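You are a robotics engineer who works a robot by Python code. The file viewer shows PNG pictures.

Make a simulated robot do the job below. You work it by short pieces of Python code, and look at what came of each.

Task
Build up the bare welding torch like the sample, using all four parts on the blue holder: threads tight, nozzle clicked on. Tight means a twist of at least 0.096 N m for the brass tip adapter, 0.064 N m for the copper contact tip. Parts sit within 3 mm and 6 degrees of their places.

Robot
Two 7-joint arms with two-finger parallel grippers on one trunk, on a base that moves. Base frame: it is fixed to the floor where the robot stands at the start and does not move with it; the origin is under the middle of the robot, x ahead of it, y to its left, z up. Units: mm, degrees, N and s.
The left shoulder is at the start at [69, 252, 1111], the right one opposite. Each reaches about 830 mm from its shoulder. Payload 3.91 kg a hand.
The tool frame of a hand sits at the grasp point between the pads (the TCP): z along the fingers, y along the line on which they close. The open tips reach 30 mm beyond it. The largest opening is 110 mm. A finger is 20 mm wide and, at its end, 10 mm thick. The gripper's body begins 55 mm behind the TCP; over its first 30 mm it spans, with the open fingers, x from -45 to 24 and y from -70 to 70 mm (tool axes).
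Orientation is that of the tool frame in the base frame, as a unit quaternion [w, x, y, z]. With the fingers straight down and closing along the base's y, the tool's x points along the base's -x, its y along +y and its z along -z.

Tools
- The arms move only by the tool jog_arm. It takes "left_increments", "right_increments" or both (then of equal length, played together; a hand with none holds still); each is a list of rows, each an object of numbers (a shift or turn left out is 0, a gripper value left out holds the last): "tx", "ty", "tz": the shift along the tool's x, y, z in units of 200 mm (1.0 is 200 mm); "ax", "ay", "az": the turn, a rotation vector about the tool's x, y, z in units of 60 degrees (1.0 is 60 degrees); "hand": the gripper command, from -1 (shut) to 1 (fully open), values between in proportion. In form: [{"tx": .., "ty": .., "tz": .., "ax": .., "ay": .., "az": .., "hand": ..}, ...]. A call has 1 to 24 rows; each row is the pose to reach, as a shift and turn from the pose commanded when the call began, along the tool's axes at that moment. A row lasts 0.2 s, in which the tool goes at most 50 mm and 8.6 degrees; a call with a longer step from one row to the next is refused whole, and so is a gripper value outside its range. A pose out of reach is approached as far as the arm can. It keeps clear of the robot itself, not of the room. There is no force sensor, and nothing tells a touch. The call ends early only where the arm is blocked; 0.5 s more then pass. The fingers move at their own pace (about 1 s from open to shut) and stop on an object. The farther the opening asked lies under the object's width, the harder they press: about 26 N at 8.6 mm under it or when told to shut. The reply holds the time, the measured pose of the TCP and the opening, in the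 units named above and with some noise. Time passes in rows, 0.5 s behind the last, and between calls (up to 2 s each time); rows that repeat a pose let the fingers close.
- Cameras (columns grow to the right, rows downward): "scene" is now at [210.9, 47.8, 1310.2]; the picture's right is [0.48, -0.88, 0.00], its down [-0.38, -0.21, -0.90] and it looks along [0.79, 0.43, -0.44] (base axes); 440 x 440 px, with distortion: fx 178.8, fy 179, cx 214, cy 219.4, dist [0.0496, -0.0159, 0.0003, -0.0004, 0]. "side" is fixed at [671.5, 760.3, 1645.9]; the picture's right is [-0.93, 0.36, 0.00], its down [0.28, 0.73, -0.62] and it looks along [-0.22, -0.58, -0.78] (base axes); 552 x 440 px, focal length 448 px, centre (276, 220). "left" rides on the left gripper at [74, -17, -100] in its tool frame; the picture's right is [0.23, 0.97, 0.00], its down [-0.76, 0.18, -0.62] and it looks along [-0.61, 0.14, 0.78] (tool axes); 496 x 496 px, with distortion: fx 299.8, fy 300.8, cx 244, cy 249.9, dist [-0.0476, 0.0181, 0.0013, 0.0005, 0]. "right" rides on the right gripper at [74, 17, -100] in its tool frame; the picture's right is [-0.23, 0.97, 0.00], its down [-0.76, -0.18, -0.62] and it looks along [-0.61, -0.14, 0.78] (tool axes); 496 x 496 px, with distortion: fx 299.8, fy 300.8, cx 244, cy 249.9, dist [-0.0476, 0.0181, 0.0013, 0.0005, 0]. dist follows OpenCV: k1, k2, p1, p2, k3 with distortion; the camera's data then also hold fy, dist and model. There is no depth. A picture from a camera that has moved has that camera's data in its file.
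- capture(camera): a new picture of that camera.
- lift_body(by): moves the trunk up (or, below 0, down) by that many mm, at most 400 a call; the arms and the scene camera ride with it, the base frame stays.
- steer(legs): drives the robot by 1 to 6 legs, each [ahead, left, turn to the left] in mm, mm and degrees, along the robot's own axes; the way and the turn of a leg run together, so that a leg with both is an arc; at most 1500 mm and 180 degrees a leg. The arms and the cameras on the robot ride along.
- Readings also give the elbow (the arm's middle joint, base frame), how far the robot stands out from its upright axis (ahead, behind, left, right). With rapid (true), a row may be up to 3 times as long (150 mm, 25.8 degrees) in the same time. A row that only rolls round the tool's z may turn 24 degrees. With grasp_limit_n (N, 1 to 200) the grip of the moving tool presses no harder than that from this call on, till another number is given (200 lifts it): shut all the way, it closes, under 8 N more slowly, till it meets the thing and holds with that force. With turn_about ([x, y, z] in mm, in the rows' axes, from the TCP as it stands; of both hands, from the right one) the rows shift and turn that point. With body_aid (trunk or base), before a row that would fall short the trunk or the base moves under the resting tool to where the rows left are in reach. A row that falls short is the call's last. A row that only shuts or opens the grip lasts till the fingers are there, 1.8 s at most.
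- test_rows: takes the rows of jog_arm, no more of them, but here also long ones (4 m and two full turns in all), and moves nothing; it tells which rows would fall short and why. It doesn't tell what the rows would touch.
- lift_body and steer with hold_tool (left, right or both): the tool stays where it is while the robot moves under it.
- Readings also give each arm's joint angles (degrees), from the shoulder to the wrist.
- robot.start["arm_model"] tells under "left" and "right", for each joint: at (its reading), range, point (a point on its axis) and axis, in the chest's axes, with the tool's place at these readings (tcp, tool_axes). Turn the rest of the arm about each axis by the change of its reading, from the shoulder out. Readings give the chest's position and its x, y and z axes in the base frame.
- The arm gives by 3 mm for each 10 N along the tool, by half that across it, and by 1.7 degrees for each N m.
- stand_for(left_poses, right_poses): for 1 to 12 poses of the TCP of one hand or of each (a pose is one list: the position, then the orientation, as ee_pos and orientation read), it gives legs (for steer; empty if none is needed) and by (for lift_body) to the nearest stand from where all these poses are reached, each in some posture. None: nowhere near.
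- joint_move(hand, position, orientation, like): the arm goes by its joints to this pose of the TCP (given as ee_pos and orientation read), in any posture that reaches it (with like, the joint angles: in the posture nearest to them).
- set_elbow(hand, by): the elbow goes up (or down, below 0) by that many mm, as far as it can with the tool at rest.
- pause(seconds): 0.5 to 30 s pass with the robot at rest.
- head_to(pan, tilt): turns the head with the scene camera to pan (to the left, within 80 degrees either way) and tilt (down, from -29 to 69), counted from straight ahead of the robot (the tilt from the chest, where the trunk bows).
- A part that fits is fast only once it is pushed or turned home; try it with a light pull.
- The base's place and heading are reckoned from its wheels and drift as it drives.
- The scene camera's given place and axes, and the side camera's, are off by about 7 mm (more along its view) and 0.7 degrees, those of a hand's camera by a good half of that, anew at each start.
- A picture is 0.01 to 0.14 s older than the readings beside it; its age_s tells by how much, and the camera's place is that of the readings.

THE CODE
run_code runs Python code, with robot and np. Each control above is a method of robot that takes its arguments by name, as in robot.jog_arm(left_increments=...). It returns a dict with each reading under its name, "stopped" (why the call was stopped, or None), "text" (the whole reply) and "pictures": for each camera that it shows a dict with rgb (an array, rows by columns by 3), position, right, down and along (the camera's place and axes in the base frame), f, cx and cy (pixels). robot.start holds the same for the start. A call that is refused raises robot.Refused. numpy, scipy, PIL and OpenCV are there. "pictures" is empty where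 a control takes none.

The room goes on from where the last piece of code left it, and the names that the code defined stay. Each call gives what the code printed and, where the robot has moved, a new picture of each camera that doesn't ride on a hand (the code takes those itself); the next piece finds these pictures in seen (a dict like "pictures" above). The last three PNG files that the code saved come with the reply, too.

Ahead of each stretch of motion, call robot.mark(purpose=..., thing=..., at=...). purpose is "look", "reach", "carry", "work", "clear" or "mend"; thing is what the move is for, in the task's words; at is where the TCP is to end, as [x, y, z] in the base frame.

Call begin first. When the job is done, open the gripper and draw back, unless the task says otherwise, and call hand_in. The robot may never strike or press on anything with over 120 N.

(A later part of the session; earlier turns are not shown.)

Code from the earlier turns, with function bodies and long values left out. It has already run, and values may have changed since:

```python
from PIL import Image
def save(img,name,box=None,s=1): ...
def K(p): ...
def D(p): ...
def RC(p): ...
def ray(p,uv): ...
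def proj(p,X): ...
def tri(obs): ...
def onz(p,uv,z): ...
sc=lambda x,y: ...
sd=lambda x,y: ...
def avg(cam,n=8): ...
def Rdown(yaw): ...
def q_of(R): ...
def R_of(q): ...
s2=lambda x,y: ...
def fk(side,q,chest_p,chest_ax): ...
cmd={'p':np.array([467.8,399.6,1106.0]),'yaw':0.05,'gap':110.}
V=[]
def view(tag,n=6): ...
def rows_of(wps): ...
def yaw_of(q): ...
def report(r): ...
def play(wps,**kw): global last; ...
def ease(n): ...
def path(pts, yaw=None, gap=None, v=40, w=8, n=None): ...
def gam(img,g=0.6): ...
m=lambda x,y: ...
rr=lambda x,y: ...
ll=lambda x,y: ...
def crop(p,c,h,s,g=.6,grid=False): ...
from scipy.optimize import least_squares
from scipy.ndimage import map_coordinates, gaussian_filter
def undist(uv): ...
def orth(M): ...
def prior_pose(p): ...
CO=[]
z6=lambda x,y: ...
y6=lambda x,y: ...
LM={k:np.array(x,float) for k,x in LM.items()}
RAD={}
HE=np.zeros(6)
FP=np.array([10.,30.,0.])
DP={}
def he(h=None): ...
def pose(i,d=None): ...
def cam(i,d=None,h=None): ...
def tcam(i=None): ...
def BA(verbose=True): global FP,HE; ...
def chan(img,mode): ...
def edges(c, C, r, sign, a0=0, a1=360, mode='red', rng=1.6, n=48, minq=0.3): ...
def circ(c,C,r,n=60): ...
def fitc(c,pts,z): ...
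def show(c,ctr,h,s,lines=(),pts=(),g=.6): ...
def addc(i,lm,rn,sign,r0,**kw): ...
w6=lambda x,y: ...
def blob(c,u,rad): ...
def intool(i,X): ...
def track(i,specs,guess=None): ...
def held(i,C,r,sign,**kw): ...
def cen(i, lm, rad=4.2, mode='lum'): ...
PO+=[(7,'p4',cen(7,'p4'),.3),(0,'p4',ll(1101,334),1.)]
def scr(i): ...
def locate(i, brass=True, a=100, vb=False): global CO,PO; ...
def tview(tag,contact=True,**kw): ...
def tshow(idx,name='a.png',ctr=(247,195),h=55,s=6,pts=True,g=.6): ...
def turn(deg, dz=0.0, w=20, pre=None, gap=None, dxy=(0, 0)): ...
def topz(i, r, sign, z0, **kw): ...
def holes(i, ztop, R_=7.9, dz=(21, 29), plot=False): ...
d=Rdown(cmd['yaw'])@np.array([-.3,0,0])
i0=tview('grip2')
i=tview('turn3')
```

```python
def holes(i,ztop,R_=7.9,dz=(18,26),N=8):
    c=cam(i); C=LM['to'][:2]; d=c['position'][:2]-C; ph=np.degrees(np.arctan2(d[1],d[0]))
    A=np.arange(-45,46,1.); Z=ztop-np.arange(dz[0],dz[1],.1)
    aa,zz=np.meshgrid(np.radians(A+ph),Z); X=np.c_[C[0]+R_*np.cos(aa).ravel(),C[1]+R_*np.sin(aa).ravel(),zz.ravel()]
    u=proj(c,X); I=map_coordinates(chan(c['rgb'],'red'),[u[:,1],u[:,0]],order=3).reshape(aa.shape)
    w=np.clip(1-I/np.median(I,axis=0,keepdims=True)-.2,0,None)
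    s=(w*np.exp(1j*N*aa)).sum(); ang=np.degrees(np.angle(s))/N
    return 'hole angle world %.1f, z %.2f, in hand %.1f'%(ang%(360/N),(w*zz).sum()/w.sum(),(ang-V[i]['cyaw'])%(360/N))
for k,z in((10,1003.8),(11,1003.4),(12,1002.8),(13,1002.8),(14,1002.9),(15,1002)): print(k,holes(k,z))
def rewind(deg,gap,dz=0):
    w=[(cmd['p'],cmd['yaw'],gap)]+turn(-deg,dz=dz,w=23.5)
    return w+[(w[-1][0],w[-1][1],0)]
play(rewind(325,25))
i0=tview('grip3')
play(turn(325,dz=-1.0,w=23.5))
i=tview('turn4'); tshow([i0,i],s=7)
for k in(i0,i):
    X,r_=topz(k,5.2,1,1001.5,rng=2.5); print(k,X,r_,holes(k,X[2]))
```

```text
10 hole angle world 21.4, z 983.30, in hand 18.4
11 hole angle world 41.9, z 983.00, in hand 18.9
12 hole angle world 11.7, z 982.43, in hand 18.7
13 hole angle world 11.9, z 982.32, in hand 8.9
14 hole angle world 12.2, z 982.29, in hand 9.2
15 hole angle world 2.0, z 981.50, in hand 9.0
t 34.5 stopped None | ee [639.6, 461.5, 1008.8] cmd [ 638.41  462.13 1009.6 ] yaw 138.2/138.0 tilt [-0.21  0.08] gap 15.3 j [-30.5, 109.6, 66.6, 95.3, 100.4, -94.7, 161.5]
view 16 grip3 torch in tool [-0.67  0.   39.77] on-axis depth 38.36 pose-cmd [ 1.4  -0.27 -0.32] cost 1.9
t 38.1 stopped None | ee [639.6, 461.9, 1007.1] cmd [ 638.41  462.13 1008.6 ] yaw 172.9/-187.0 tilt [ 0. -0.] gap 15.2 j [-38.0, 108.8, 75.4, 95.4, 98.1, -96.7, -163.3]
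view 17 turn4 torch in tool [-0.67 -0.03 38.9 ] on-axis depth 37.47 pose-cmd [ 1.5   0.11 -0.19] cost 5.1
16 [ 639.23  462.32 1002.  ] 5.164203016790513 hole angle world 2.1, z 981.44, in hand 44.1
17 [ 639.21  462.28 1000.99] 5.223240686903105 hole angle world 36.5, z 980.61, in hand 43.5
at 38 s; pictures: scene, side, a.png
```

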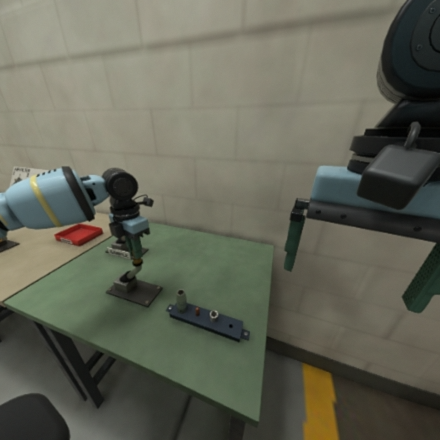

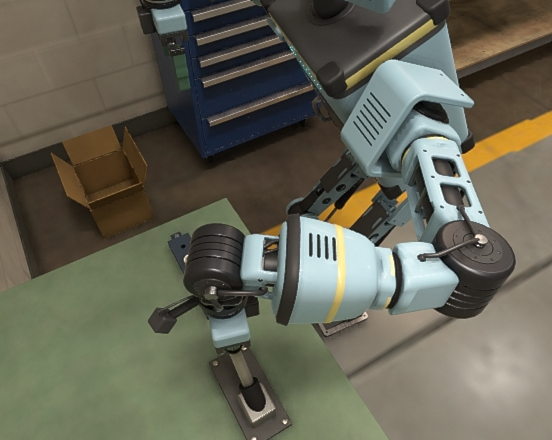

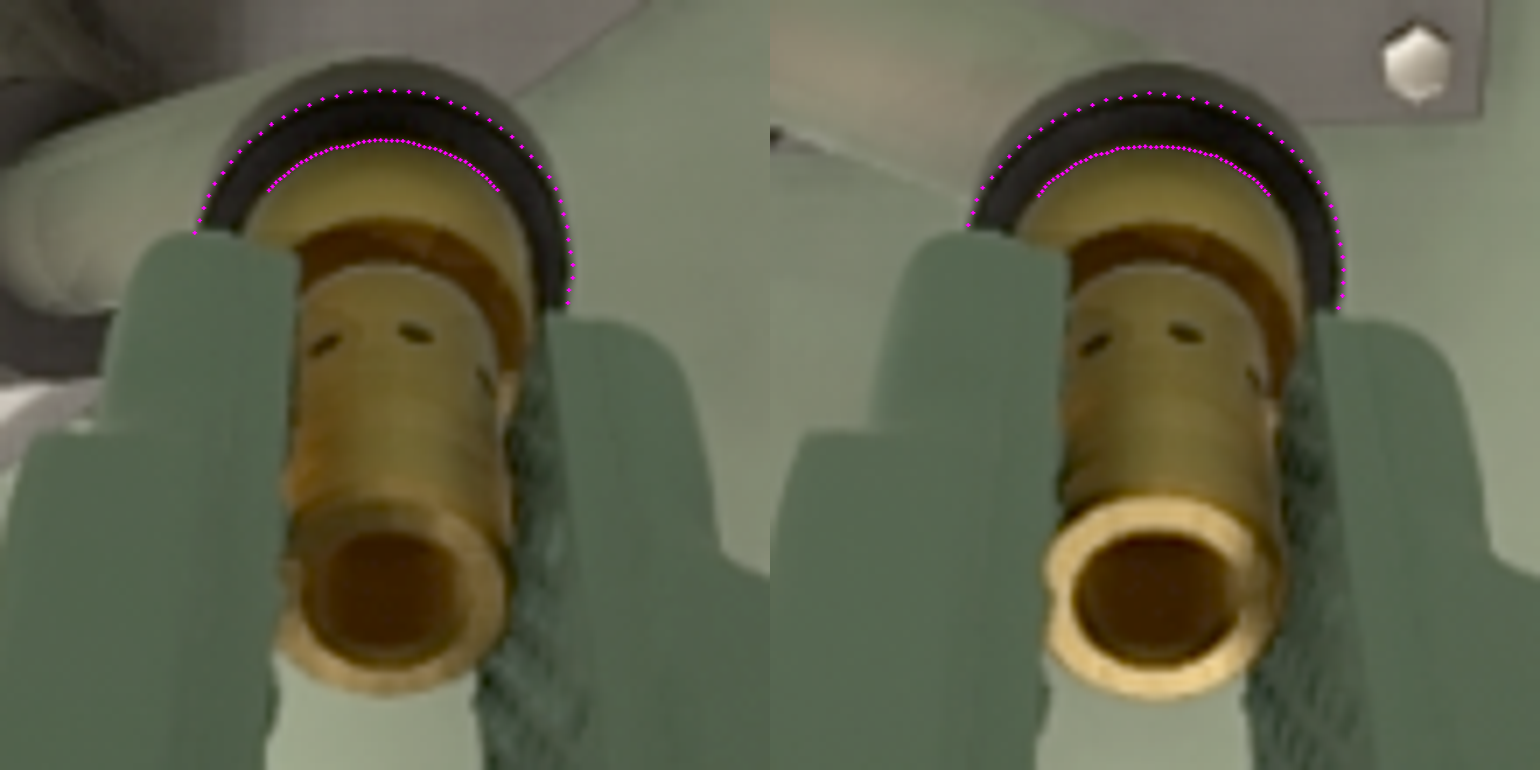

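```python
def hang(i,z): return float(holes(i,z).split()[-1])
play(rewind(325,25))
i0=tview('grip4'); z=topz(i0,5.2,1,1001,rng=2.5)[0][2]; h0=hang(i0,z); print(z,holes(i0,z))
idx=[i0]
for dg in(110,105,110):
    play(turn(dg,dz=-dg/360,w=23.5))
    i=tview('turn5'); z=topz(i,5.2,1,z,rng=2.5)[0][2]; print(z,holes(i,z)); idx.append(i)
    if abs((hang(i,z)-h0+22.5)%45-22.5)>3: print('slip'); break
tshow(idx,s=5,pts=False,h=45,ctr=(247,200))
```

```text
t 42.6 stopped None | ee [638.7, 462.7, 1006.6] cmd [ 638.41  462.13 1008.6 ] yaw 137.8/138.0 tilt [ 0.11 -0.04] gap 15.3 j [-33.0, 109.1, 69.0, 95.6, 99.5, -94.8, 161.3]
view 18 grip4 torch in tool [ 0.2   0.01 37.83] on-axis depth 38.21 pose-cmd [ 0.61  0.34 -1.26] cost 2.2
1001.1196930391577 hole angle world 37.0, z 980.59, in hand 34.0
t 44.8 stopped None | ee [639.2, 462.6, 1006.3] cmd [ 638.41  462.13 1008.29] yaw 28.0/28.0 tilt [-0.11 -0.03] gap 15.2 j [-32.7, 109.2, 69.7, 95.5, 99.6, -95.6, 51.6]
view 19 turn5 torch in tool [ 0.41 -0.02 37.15] on-axis depth 38.02 pose-cmd [ 1.17  0.37 -1.64] cost 8.5
1000.6344844462732 hole angle world 17.5, z 980.25, in hand 34.5
t 46.6 stopped None | ee [639.0, 462.2, 1006.1] cmd [ 638.41  462.13 1008.  ] yaw -77.5/-77.0 tilt [0. 0.] gap 15.2 j [-37.8, 108.6, 74.9, 95.8, 98.0, -96.3, -53.6]
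view 20 turn5 torch in tool [ 0.2  -0.04 37.42] on-axis depth 37.87 pose-cmd [ 0.86 -0.05 -1.07] cost 4.1
1000.5867537132285 hole angle world 1.6, z 980.17, in hand 33.6
t 48.7 stopped None | ee [639.0, 462.5, 1006.1] cmd [ 638.41  462.13 1007.69] yaw 172.7/-187.0 tilt [ 0. -0.] gap 15.2 j [-38.1, 108.5, 75.9, 95.8, 97.9, -96.9, -163.4]
view 21 turn5 torch in tool [ 0.07  0.06 37.27] on-axis depth 37.42 pose-cmd [ 0.74  0.26 -0.91] cost 4.1
1000.1019047958049 hole angle world 27.0, z 979.74, in hand 34.0
at 49 s; pictures: scene, side, a.png
```

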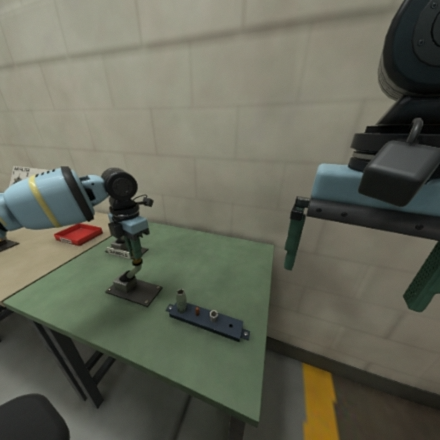

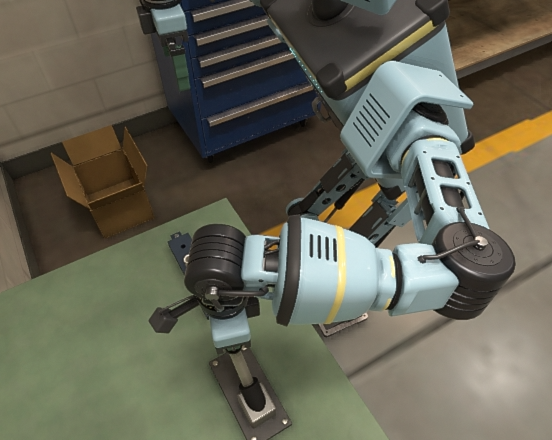

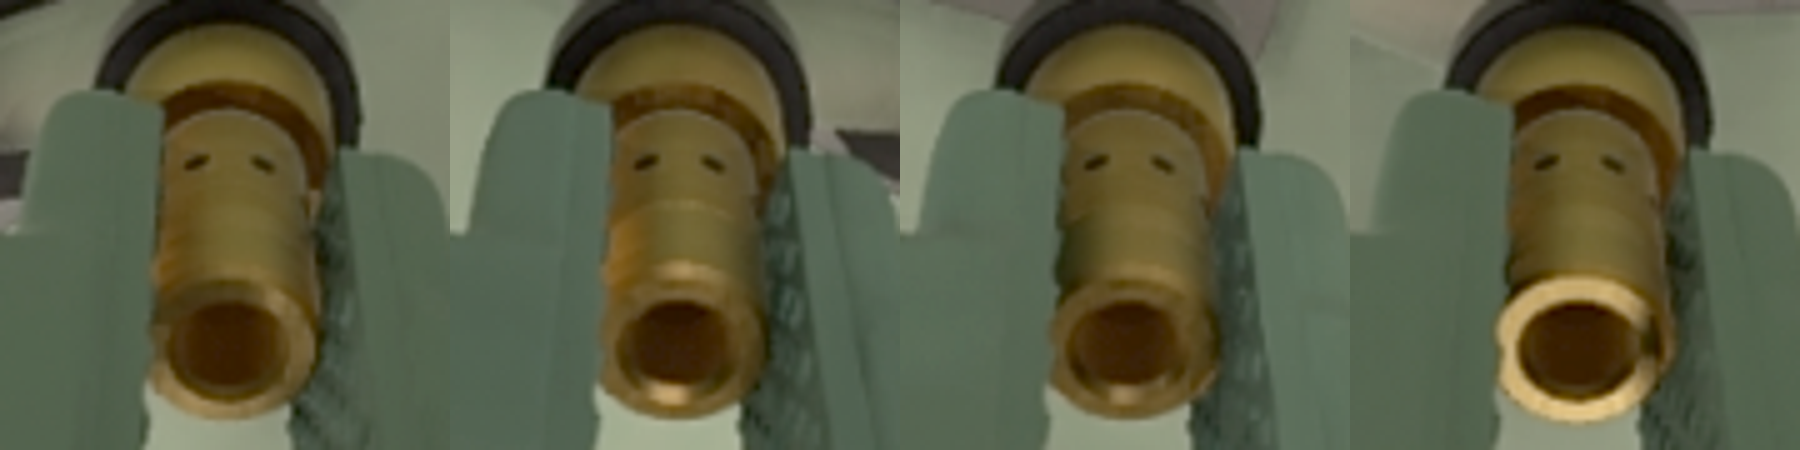

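```python
play(rewind(325,25))
i0=tview('grip5'); z=topz(i0,5.2,1,1000,rng=2.5)[0][2]; h0=hang(i0,z); print(z,holes(i0,z))
idx=[i0]
for dg in(160,80,85):
    play(turn(dg,dz=-dg/360,w=20))
    i=tview('turn6'); z=topz(i,5.2,1,z,rng=2.5)[0][2]; print(z,holes(i,z)); idx.append(i)
    if abs((hang(i,z)-h0+22.5)%45-22.5)>3: print('slip'); break
tshow(idx,s=5,pts=False,h=45,ctr=(247,200))
```

```text
t 53.9 stopped None | ee [638.4, 462.6, 1009.1] cmd [ 638.41  462.13 1007.69] yaw 138.2/138.0 tilt [0.3  0.13] gap 15.1 j [-31.7, 109.1, 68.4, 95.7, 99.6, -95.0, 161.6]
view 22 grip5 torch in tool [ 0.23  0.14 39.42] on-axis depth 39.87 pose-cmd [0.53 0.34 1.23] cost 2.3
1000.1414086532594 hole angle world 26.7, z 979.64, in hand 23.7
t 56.3 stopped None | ee [639.2, 463.1, 1008.1] cmd [ 638.41  462.13 1007.25] yaw -21.3/-22.0 tilt [0.36 0.05] gap 15.3 j [-36.2, 108.7, 73.3, 95.7, 98.4, -95.9, 2.4]
view 23 turn6 torch in tool [-0.1  -0.01 38.66] on-axis depth 38.57 pose-cmd [0.5  0.21 0.91] cost 4.9
999.7377199003798 hole angle world 22.0, z 979.32, in hand 44.0
slip
at 56 s; pictures: scene, side, a.png
```

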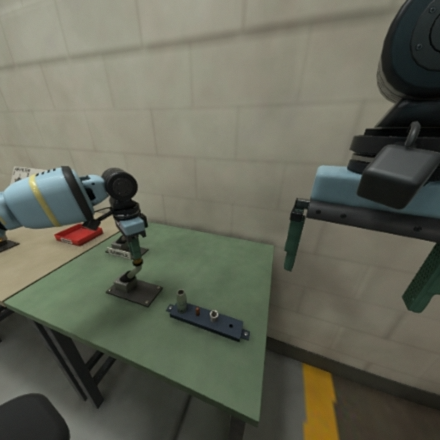

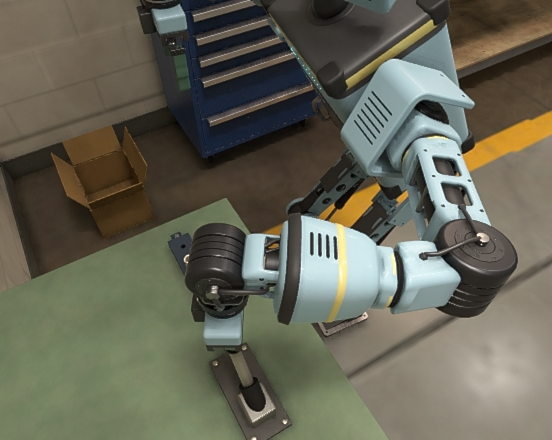

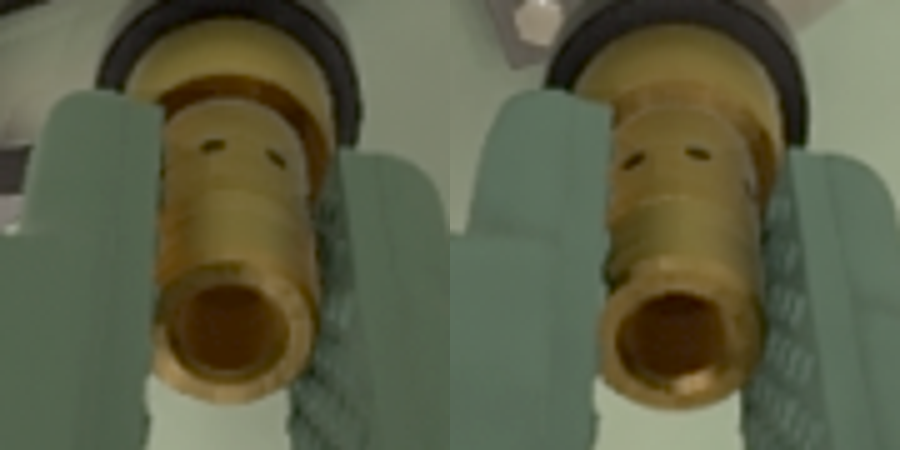

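```python
play(turn(20,w=8))
ia=tview('twist'); z=topz(ia,5.2,1,999.7,rng=2.5)[0][2]; print(z,holes(ia,z))
play(path([cmd['p']+[0,0,4]],v=2.5))
ib=tview('pull'); z=topz(ib,5.2,1,999.7,rng=2.5)[0][2]; print(z,holes(ib,z))
def yawv(i):
    R=pose(i)[1]; return np.degrees(np.arctan2(-R[1,0],-R[0,0]))
print([(V[k]['tag'],round((yawv(k)-V[k]['cyaw']+180)%360-180,2)) for k in range(10,len(V))])
tshow([23,ia,ib],s=5,pts=False,h=45,ctr=(247,200))
```

```text
t 57.3 stopped None | ee [639.3, 463.1, 1007.8] cmd [ 638.41  462.13 1007.25] yaw -41.5/-42.0 tilt [ 0.32 -0.12] gap 15.2 j [-35.6, 108.7, 72.5, 95.8, 98.6, -95.6, -17.7]
view 24 twist torch in tool [-0.08  0.01 38.92] on-axis depth 38.92 pose-cmd [0.53 0.32 1.17] cost 4.6
1000.0896428949547 hole angle world 21.6, z 979.50, in hand 18.6
t 58.0 stopped None | ee [639.4, 463.0, 1007.9] cmd [ 638.41  462.13 1011.25] yaw -41.7/-42.0 tilt [ 0.11 -0.04] gap 15.1 j [-35.4, 108.7, 72.4, 95.8, 98.6, -95.8, -17.9]
view 25 pull torch in tool [ 0.08 -0.05 38.42] on-axis depth 38.63 pose-cmd [ 0.84  0.14 -3.33] cost 3.2
1000.059452549825 hole angle world 21.9, z 979.55, in hand 18.9
[('in2', np.float64(-0.33)), ('turn1', np.float64(-0.03)), ('turn2', np.float64(-0.13)), ('back1', np.float64(0.19)), ('grip2', np.float64(-0.24)), ('turn3', np.float64(0.05)), ('grip3', np.float64(0.12)), ('turn4', np.float64(-0.04)), ('grip4', np.float64(-0.21)), ('turn5', np.float64(0.05)), ('turn5', np.float64(-0.46)), ('turn5', np.float64(-0.3)), ('grip5', np.float64(0.1)), ('turn6', np.float64(0.66)), ('twist', np.float64(0.55)), ('pull', np.float64(0.33))]
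at 58 s; pictures: scene, side, a.png
```

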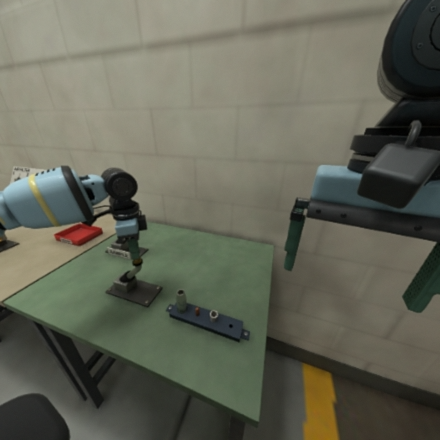

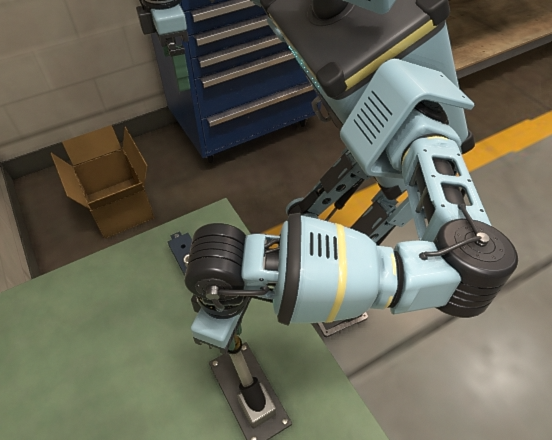

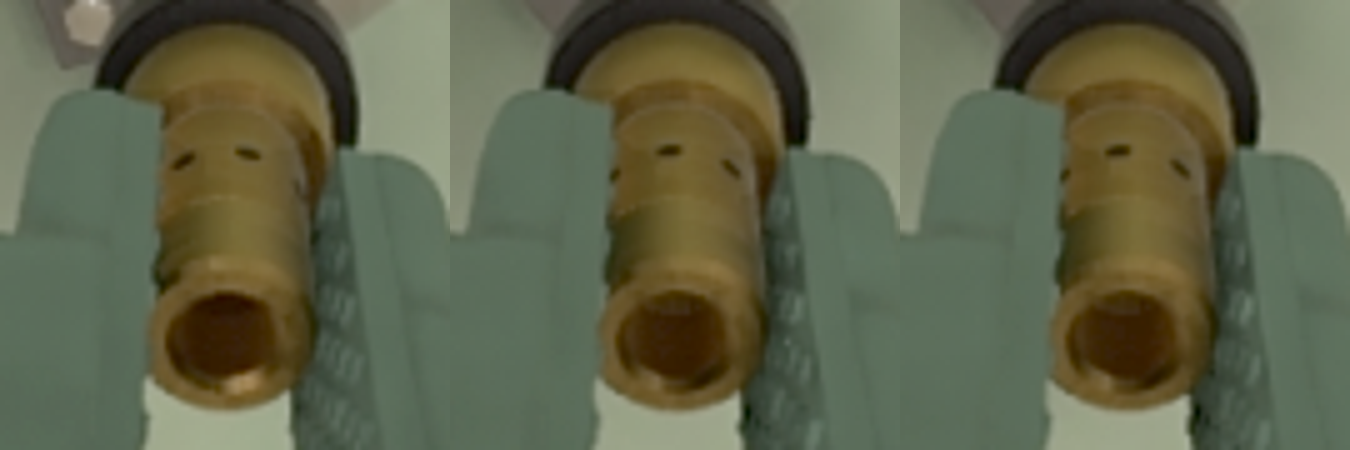

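```python
robot.mark(purpose='clear',thing='brass tip adapter',at=[638.4,462.1,1045])
p0=cmd['p'].copy()
def chain(*segs):
    # segs: functions giving waypoints, each starting where the last ended
    sv=dict(cmd); out=[]
    for f in segs:
        w=f(); out+=w; cmd['p']=np.array(w[-1][0],float); cmd['yaw']=w[-1][1]
        for x in w:
            if x[2] is not None: cmd['gap']=x[2]
    cmd.update(sv); return out
play([(p0,cmd['yaw'],30),(p0+[0,0,12],cmd['yaw'],33),(p0+[0,0,36],cmd['yaw'],36)])
robot.mark(purpose='reach',thing='white diffuser',at=[662.8,208.7,873])
play(path([[645,400,1045],[662.6,208.7,975],[662.6,208.7,912]],yaw=5,gap=36,v=45))
p=view('pre_df'); i=len(V)-1; c=cam(i); print(i)
Image.fromarray(show(c,(270,170),130,4,lines=[circ(c,LM['df'],11),circ(c,LM['tp'],3),circ(c,LM['nz'],11),circ(c,LM['sR'],4.7)])).save('a.png')
```

```text
t 59.3 stopped None | ee [639.6, 460.2, 1047.4] cmd [ 638.41  462.13 1047.25] yaw -42.3/-42.0 tilt [ 0.21 -0.08] gap 35.9 j [-32.3, 110.4, 75.0, 93.5, 100.5, -101.1, -18.6]
t 61.8 stopped None | ee [662.2, 208.8, 909.9] cmd [662.6 208.7 912. ] yaw 4.9/5.0 tilt [-0.11 -0.  ] gap 35.9 j [-48.0, 138.2, 70.2, 103.5, 97.2, -77.3, 64.2]
26
at 62 s; pictures: scene, side, a.png
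```

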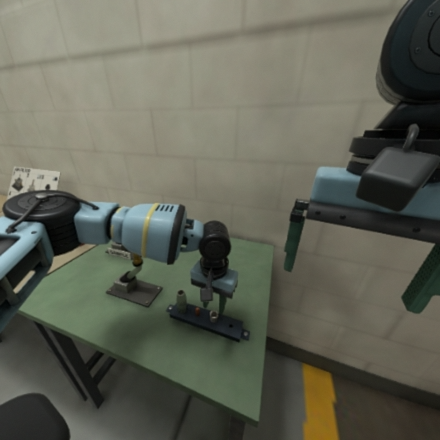

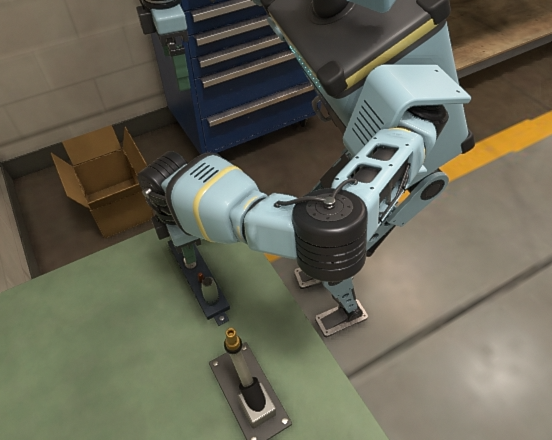

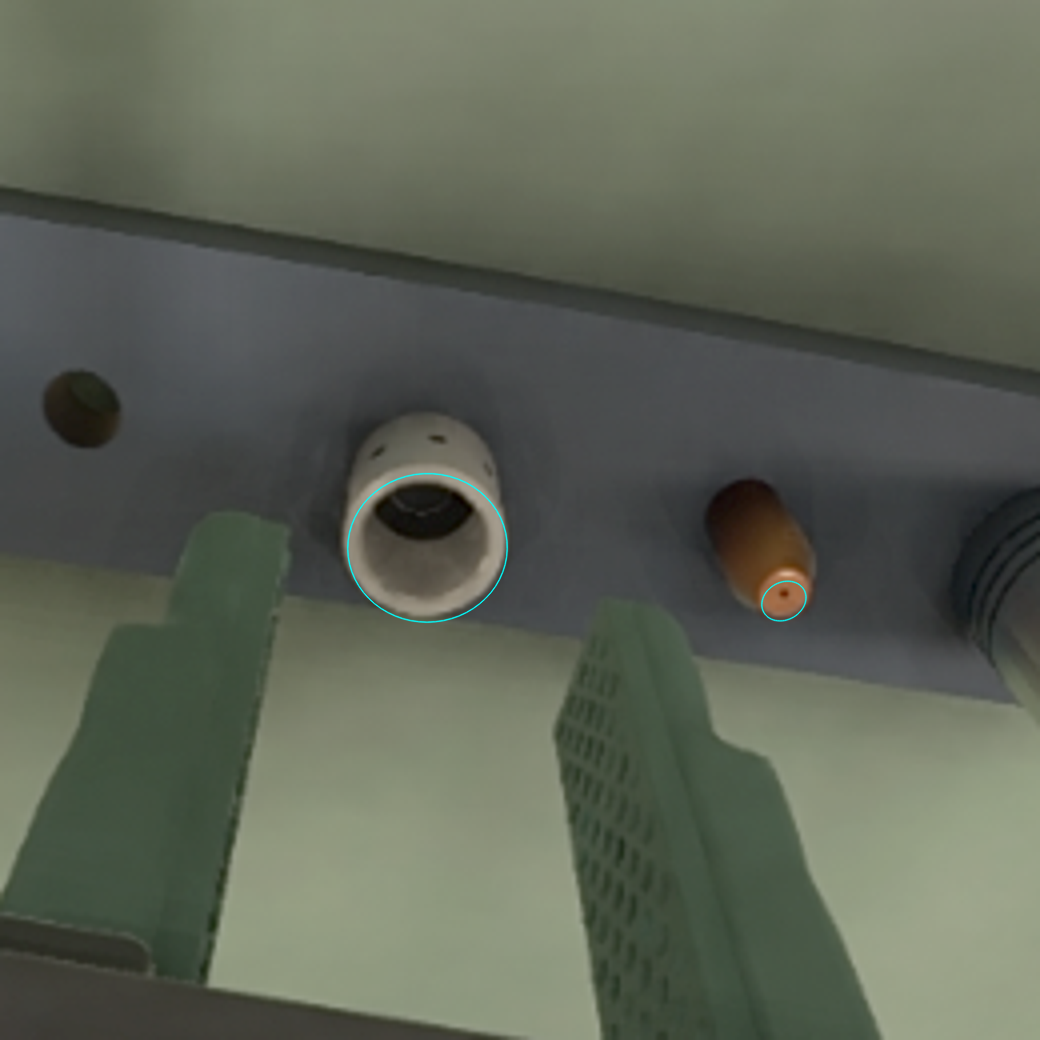

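```python
import time
def dark(i,u,rad=2.5,mode='red'):
    I=chan(V[i]['rgb'],mode); yy,xx=np.mgrid[:496,:496]; u=np.array(u,float)
    for it in range(4):
        dd=np.hypot(xx-u[0],yy-u[1]); bg=np.median(I[(dd>rad-.5)&(dd<rad+.7)]); w=np.clip(bg-I-4,0,None)*(dd<rad-.5)
        u=np.array([(w*xx).sum(),(w*yy).sum()])/w.sum()
    return u
u=dark(26,(140+784/4-.5,40+593/4-.5),3); print(u)
PO.append((26,'tp',u,.25))
addc(26,'df','df_o',-1,11,rng=3,a0=60,a1=300); addc(26,'df','df_i',1,8.7,rng=2.5,a0=-70,a1=70)
print(proj(cam(26),[LM['sR'],LM['sL'],LM['nz']]))
addc(26,'sR','sR_o',-1,4.7,mode='lum',rng=3)
t0=time.time(); BA(False); print(time.time()-t0,HE,FP)
for k in('df','tp','nz','to','co','bb','ad'): print(k,LM[k])
tt=intool(26,LM['df']); print(tt,pose(26)[0]-cmd['p'])
c=cam(26); Image.fromarray(np.hstack([show(c,(246,170),35,10,pts=[o[3] for o in CO if o[0]==26]),show(c,(330,178),35,10,lines=[circ(c,LM['tp']-[0,0,h],r_) for h,r_ in((0,3),(6,5),(26,5))])])).save('a.png')
```

```text
[335.52 187.91]
26 df_o [661.84 208.    11.12] 48
26 df_i [662.06 207.95   8.89] 48
[[ 94.2  128.14]
 [450.06 186.07]
 [462.94 252.7 ]]
26 sR_o [673.52 115.23   4.75] 48
16.98851442337036 [-5.5  -0.67  0.54 -0.07 -0.14  0.32] [ 9.78 29.99  0.97]
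df [662.66 208.45 856.02]
tp [651.63 256.46 861.68]
nz [643.81 305.8  906.3 ]
to [639.16 462.11 969.98]
co [639.23 462.05 957.11]
bb [639.25 462.05 958.48]
ad [667.28 157.48 866.28]
[ 0.65 -0.65 54.54] [ 0.72  0.42 -1.44]
at 62 s; pictures: a.png
```

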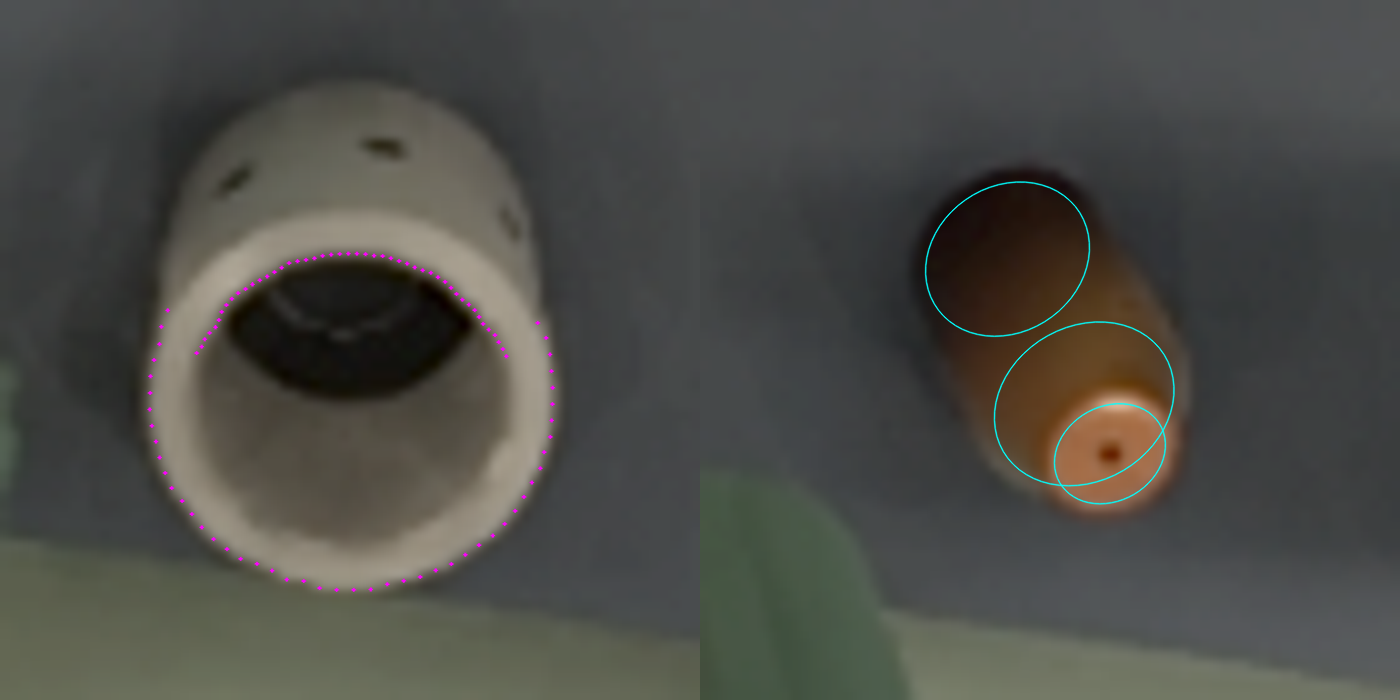

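```python
d=Rdown(cmd['yaw'])@np.array([tt[0],tt[1],0])
play(path([cmd['p']+d+[0,0,-15],cmd['p']+d+[0,0,-(tt[2]-16.5)]],v=20,gap=31))
def loc2(i,circs,pts=()):
    PO[:]=[o for o in PO if o[0]!=i]; CO[:]=[o for o in CO if o[0]!=i]
    tc,Rc=he()
    for it in range(3):
        c=cam(i); co=[]
        for lm,rn,sign,kw in circs:
            e=edges(c,LM[lm],RAD[rn],sign,**dict(kw,rng=3 if it==0 else 1.5)); co.append((i,lm,rn,e))
        po=[(i,lm,f(proj(c,LM[lm])[0]),.25) for lm,f in pts] if it else []
        pu=[undist(o[2])[0] for o in po]; cu=[undist(o[3]) for o in co]
        def res(d):
            t,R=pose(i,d); t=t+R@tc; M=Rc@R.T; out=[d/np.array([.7,.7,.7,.06,.06,.06])]
            for o,u in zip(po,pu):
                X=M@(LM[o[1]]-t); out.append((X[:2]/X[2]-u)*300/o[3])
            for o,u in zip(co,cu):
                dd=np.c_[u,np.ones(len(u))]@M; s=(LM[o[1]][2]-t[2])/dd[:,2]; X=t+dd*s[:,None]
                out.append((np.linalg.norm(X[:,:2]-LM[o[1]][:2],axis=1)-RAD[o[2]])*300/s/(.12*np.sqrt(len(u))))
            return np.concatenate(out)
        s=least_squares(res,DP.get(i,np.zeros(6)),loss='soft_l1',f_scale=1); DP[i]=s.x
    PO.extend(po); CO.extend(co); print('view',i,'pose-cmd',pose(i)[0]-V[i]['cp'],'cost %.1f'%s.cost)
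view('at_df'); i=len(V)-1
loc2(i,[('df','df_o',-1,dict(a0=60,a1=300)),('df','df_i',1,dict(a0=-70,a1=70)),('sR','sR_o',-1,dict(mode='lum'))])
tt=intool(i,LM['df']); print(tt)
tshow([i],ctr=(230,200),h=150,s=4)
```

```text
t 62.8 stopped None | ee [662.8, 208.2, 873.4] cmd [662.01 207.99 873.96] yaw 4.9/5.0 tilt [-0.11 -0.  ] gap 31.2 j [-51.0, 139.0, 67.7, 103.3, 94.2, -73.2, 65.1]
view 27 pose-cmd [-0.29  0.09 -0.76] cost 7.1
[-0.99  0.28 17.18]
at 63 s; pictures: scene, side, a.png
```

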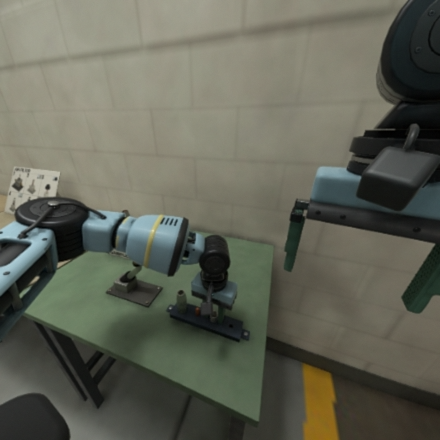

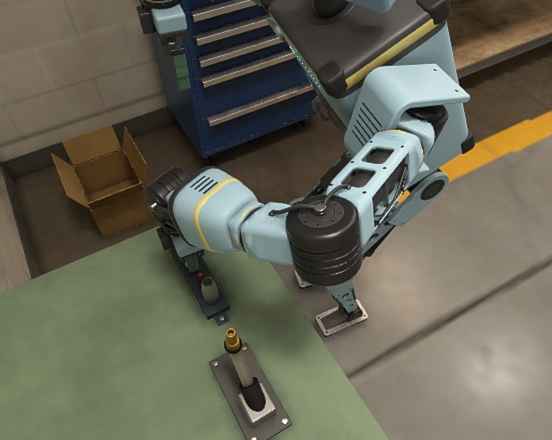

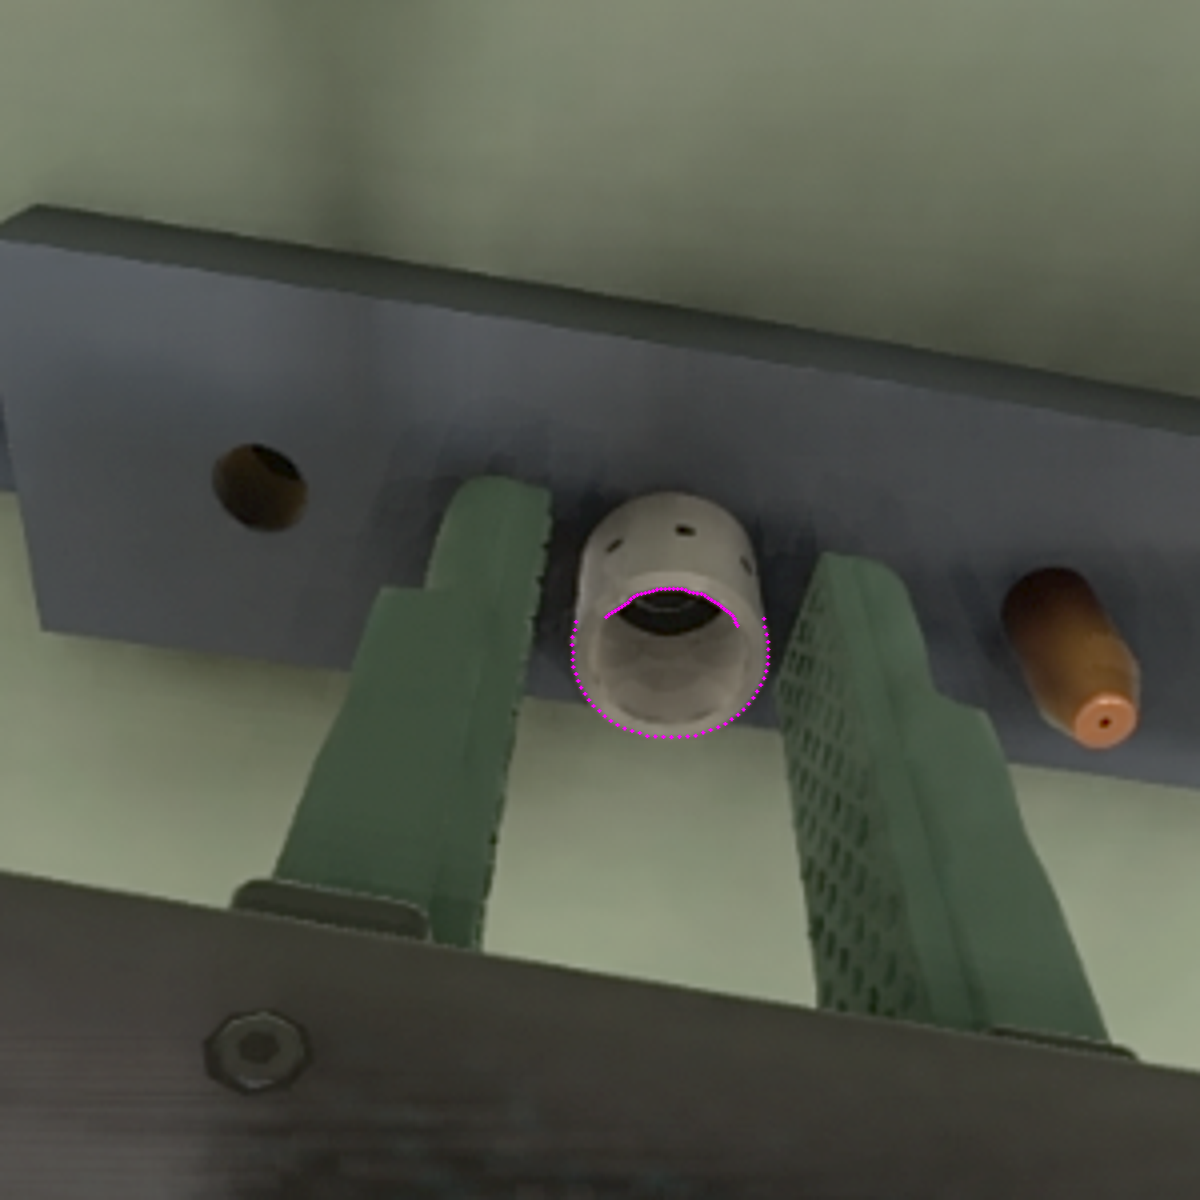

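```python
PO.append((27,'tp',dark(27,(80+1105/4-.5,50+722/4-.5),3.2),.25))
d=Rdown(cmd['yaw'])@np.array([tt[0]*.9,tt[1],0])
play([(cmd['p']+d,cmd['yaw'],27),(cmd['p']+d,cmd['yaw'],0)],grasp_limit_n=16)
view('grip_df'); i=len(V)-1
x1,e1=held(i,[0,0,17.2],11.05,-1,a0=120,a1=240,rng=2.5); x2,e2=held(i,[0,0,17.2],8.75,1,a0=-50,a1=50,rng=2.5); print(x1,x2)
T=tcam(i); Image.fromarray(show(T,(247,200),50,9,lines=[circ(T,[0,0,17.2],11.05),circ(T,[0,0,37.5],11.3)],pts=[e1,e2])).save('a.png')
```

```text
t 63.8 stopped None | ee [662.9, 208.8, 873.2] cmd [662.87 208.35 873.96] yaw 4.9/5.0 tilt [-0.11 -0.  ] gap 21.3 j [-51.0, 139.0, 67.7, 103.1, 94.3, -73.2, 64.9]
[ 0.14 -0.22 11.14] [ 0.37 -0.18  8.37]
at 64 s; pictures: scene, side, a.png
```

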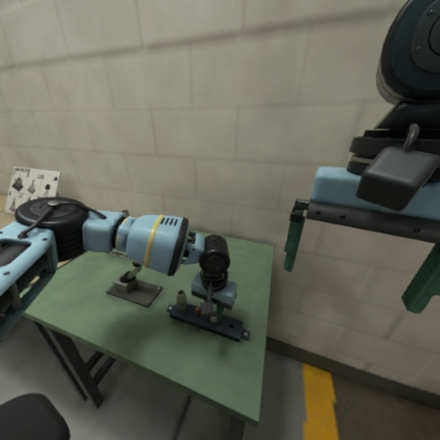

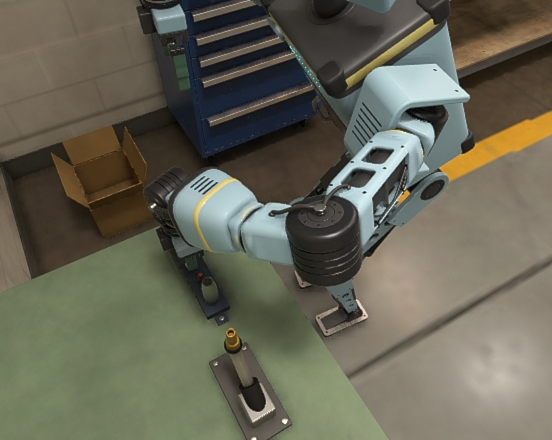

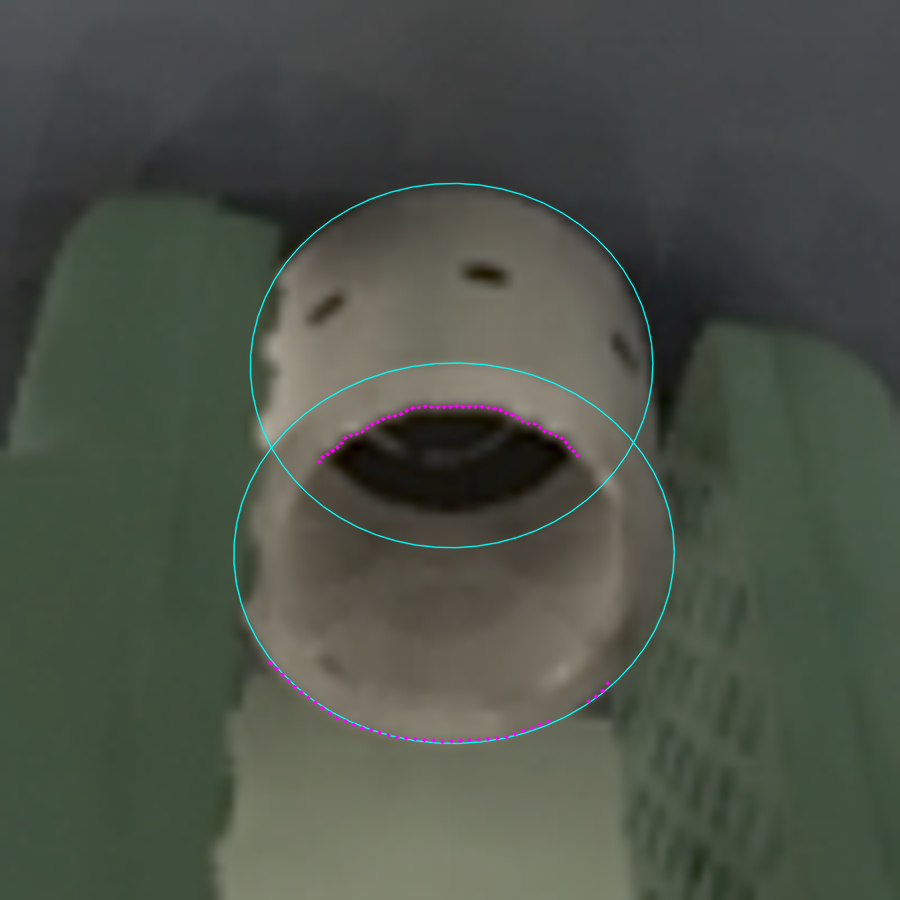

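```python
robot.mark(purpose='carry',thing='white diffuser',at=[639.2,462.1,1007])
p0=cmd['p'].copy()
w=chain(lambda:[(p0+[0,0,h],cmd['yaw'],None) for h in(4,14,32)],
        lambda:path([p0+[0,0,95],[648,340,1062],[638.7,462,1064],[638.7,462,1045]],yaw=30,v=45)[1:])
play(w)
i=tview('hover_df',contact=False)
x1,e1=held(i,[0,0,17.2],11.05,-1,a0=120,a1=240,rng=2.5); print(x1)
T=tcam(i);c=cam(i); Image.fromarray(show(T,(247,185),60,8,lines=[circ(T,[0,0,17.2],11.05),circ(T,[0,0,37.5],11.3),circ(c,LM['to'],10.68)],pts=[o[3] for o in CO if o[0]==i])).save('a.png')
```

```text
t 66.6 stopped None | ee [639.5, 461.9, 1042.0] cmd [ 638.7  462.  1045. ] yaw 29.9/30.0 tilt [-0.03  0.11] gap 21.2 j [-28.8, 110.6, 69.5, 93.2, 101.5, -99.3, 52.6]
view 29 hover_df torch in tool [ 1.36 -0.88 73.07] on-axis depth 76.74 pose-cmd [ 1.27  1.46 -1.95] cost 5.6
[-1.04  0.25 11.03]
at 67 s; pictures: scene, side, a.png
```

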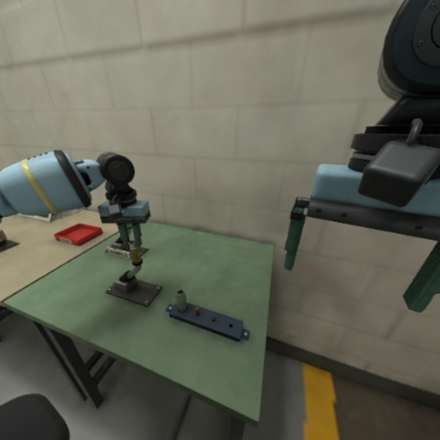

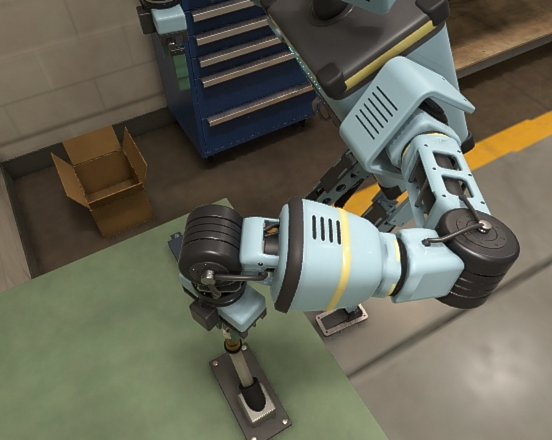

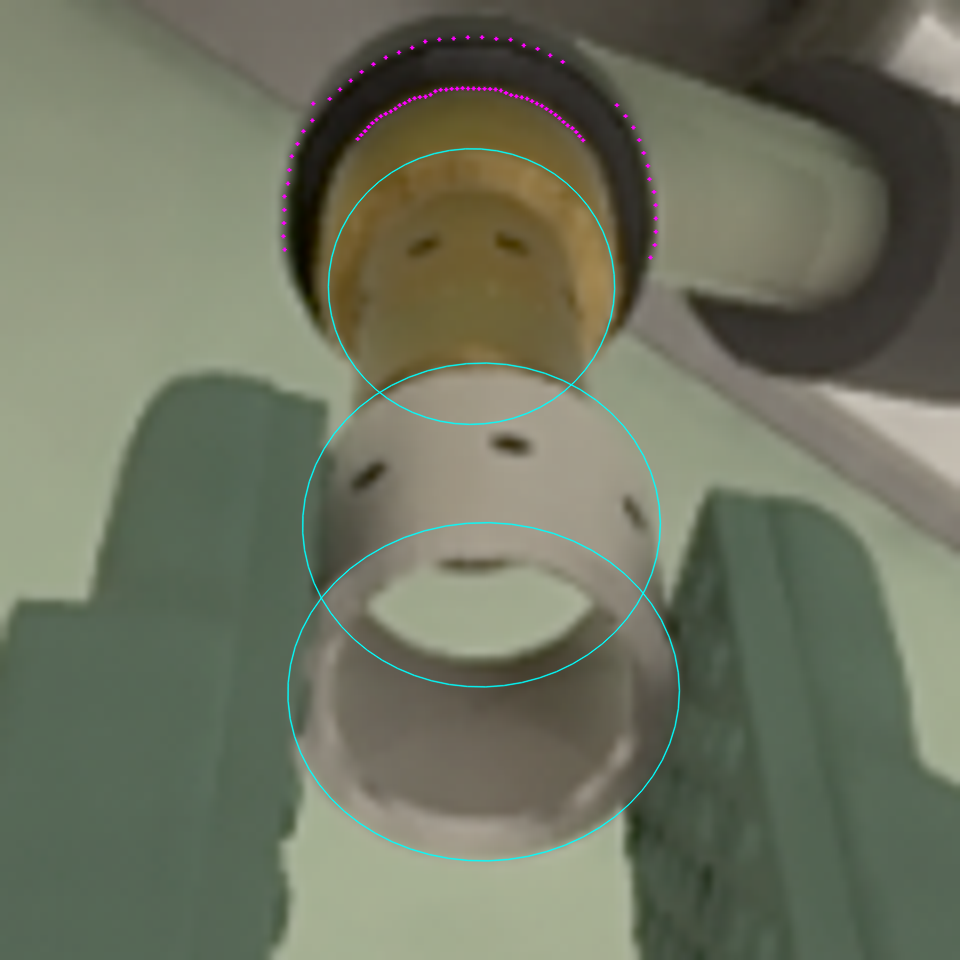

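```python
tt=intool(i,LM['to'])
d=Rdown(cmd['yaw'])@np.array([tt[0]-.1,tt[1]+.15,0])
play(path([cmd['p']+d+[0,0,-3.5]],v=2.5))
i=tview('rim_df',contact=False)
T=tcam(i);c=cam(i); Image.fromarray(show(T,(247,185),60,8,lines=[circ(c,LM['to']+[0,0,30.2],7.5)],pts=[o[3] for o in CO if o[0]==i])).save('a.png')
```

```text
t 67.4 stopped None | ee [639.7, 460.8, 1039.9] cmd [ 637.97  460.74 1041.5 ] yaw 29.9/30.0 tilt [0. 0.] gap 21.2 j [-28.9, 110.5, 69.3, 94.0, 101.5, -98.8, 53.2]
view 30 rim_df torch in tool [-0.77  0.78 70.13] on-axis depth 68.01 pose-cmd [ 0.92  0.33 -1.39] cost 4.6
at 67 s; pictures: scene, side, a.png
```

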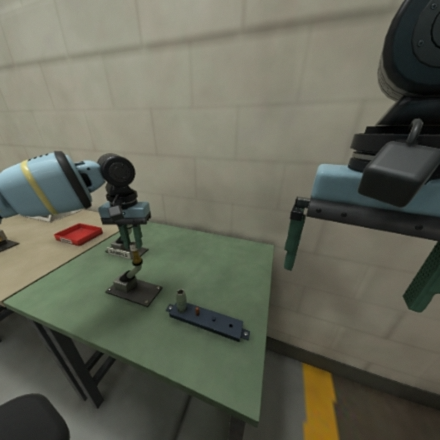

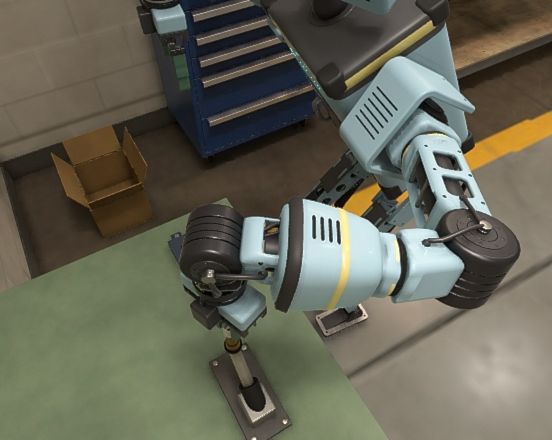

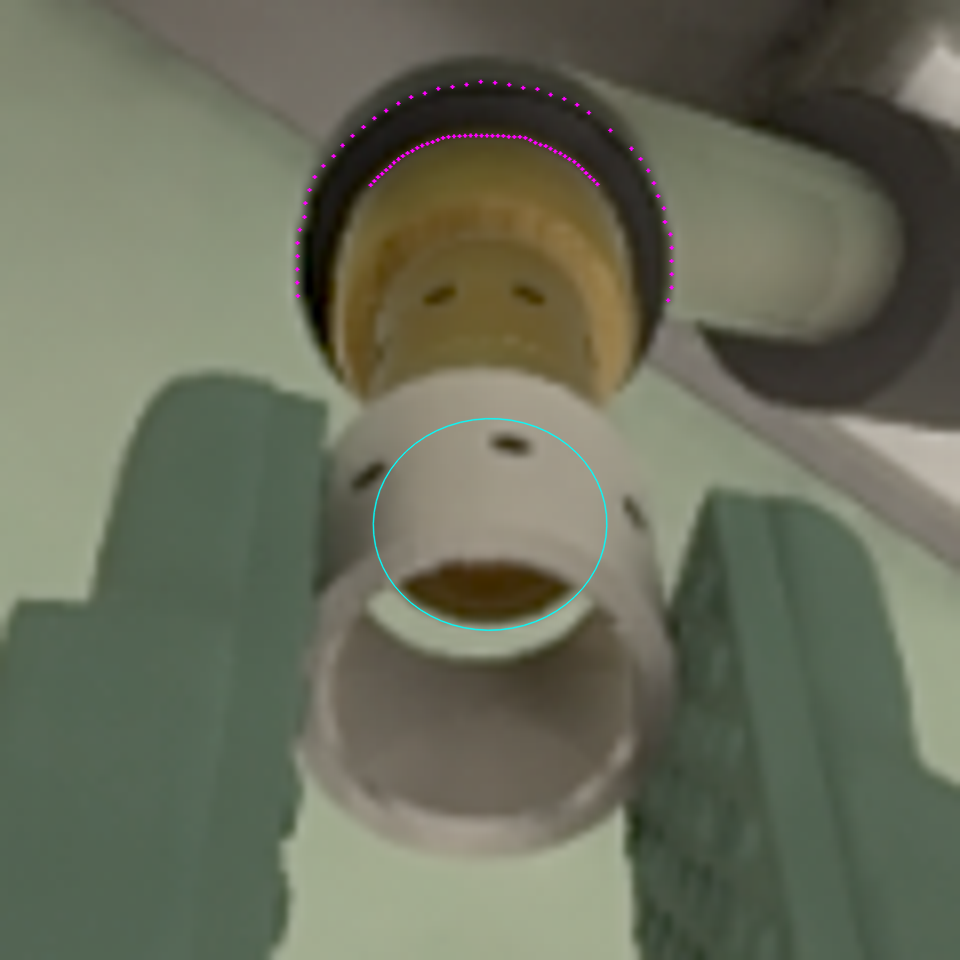

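```python
i=tview('rim_df2',contact=False)
print(V[i]['position'],V[30]['position'],V[i]['age_s'])
```

```text
view 31 rim_df2 torch in tool [-0.77  0.78 70.1 ] on-axis depth 67.98 pose-cmd [ 0.92  0.33 -1.42] cost 4.4
[ 583.   409.5 1140.5] [ 583.   409.5 1140.5] 0.041
at 67 s; pictures: none, as the robot has not moved
```

```python
tt=intool(i,LM['to'])
d=Rdown(cmd['yaw'])@np.array([(tt[0]-.1)*.75,(tt[1]+.15)*.75,0])
p0=cmd['p'].copy()
play([(p0+d+[0,0,-1],cmd['yaw'],None),(p0+d+[0,0,-3.5],cmd['yaw'],None),(p0+d+[0,0,-6],cmd['yaw'],None)])
i=tview('on_df',contact=True)
T=tcam(i);c=cam(i); Image.fromarray(show(T,(247,185),60,8,lines=[circ(c,LM['to']+[0,0,30.2],7.5)],pts=[o[3] for o in CO if o[0]==i])).save('a.png')
```

```text
t 68.2 stopped None | ee [639.3, 460.7, 1034.2] cmd [ 638.19  461.68 1035.5 ] yaw 29.7/30.0 tilt [0. 0.] gap 21.2 j [-29.4, 110.3, 68.9, 94.2, 101.2, -98.0, 53.1]
view 32 on_df torch in tool [ 0.    0.43 64.17] on-axis depth 64.12 pose-cmd [ 1.16  0.05 -1.35] cost 7.0
at 68 s; pictures: scene, side, a.png
```

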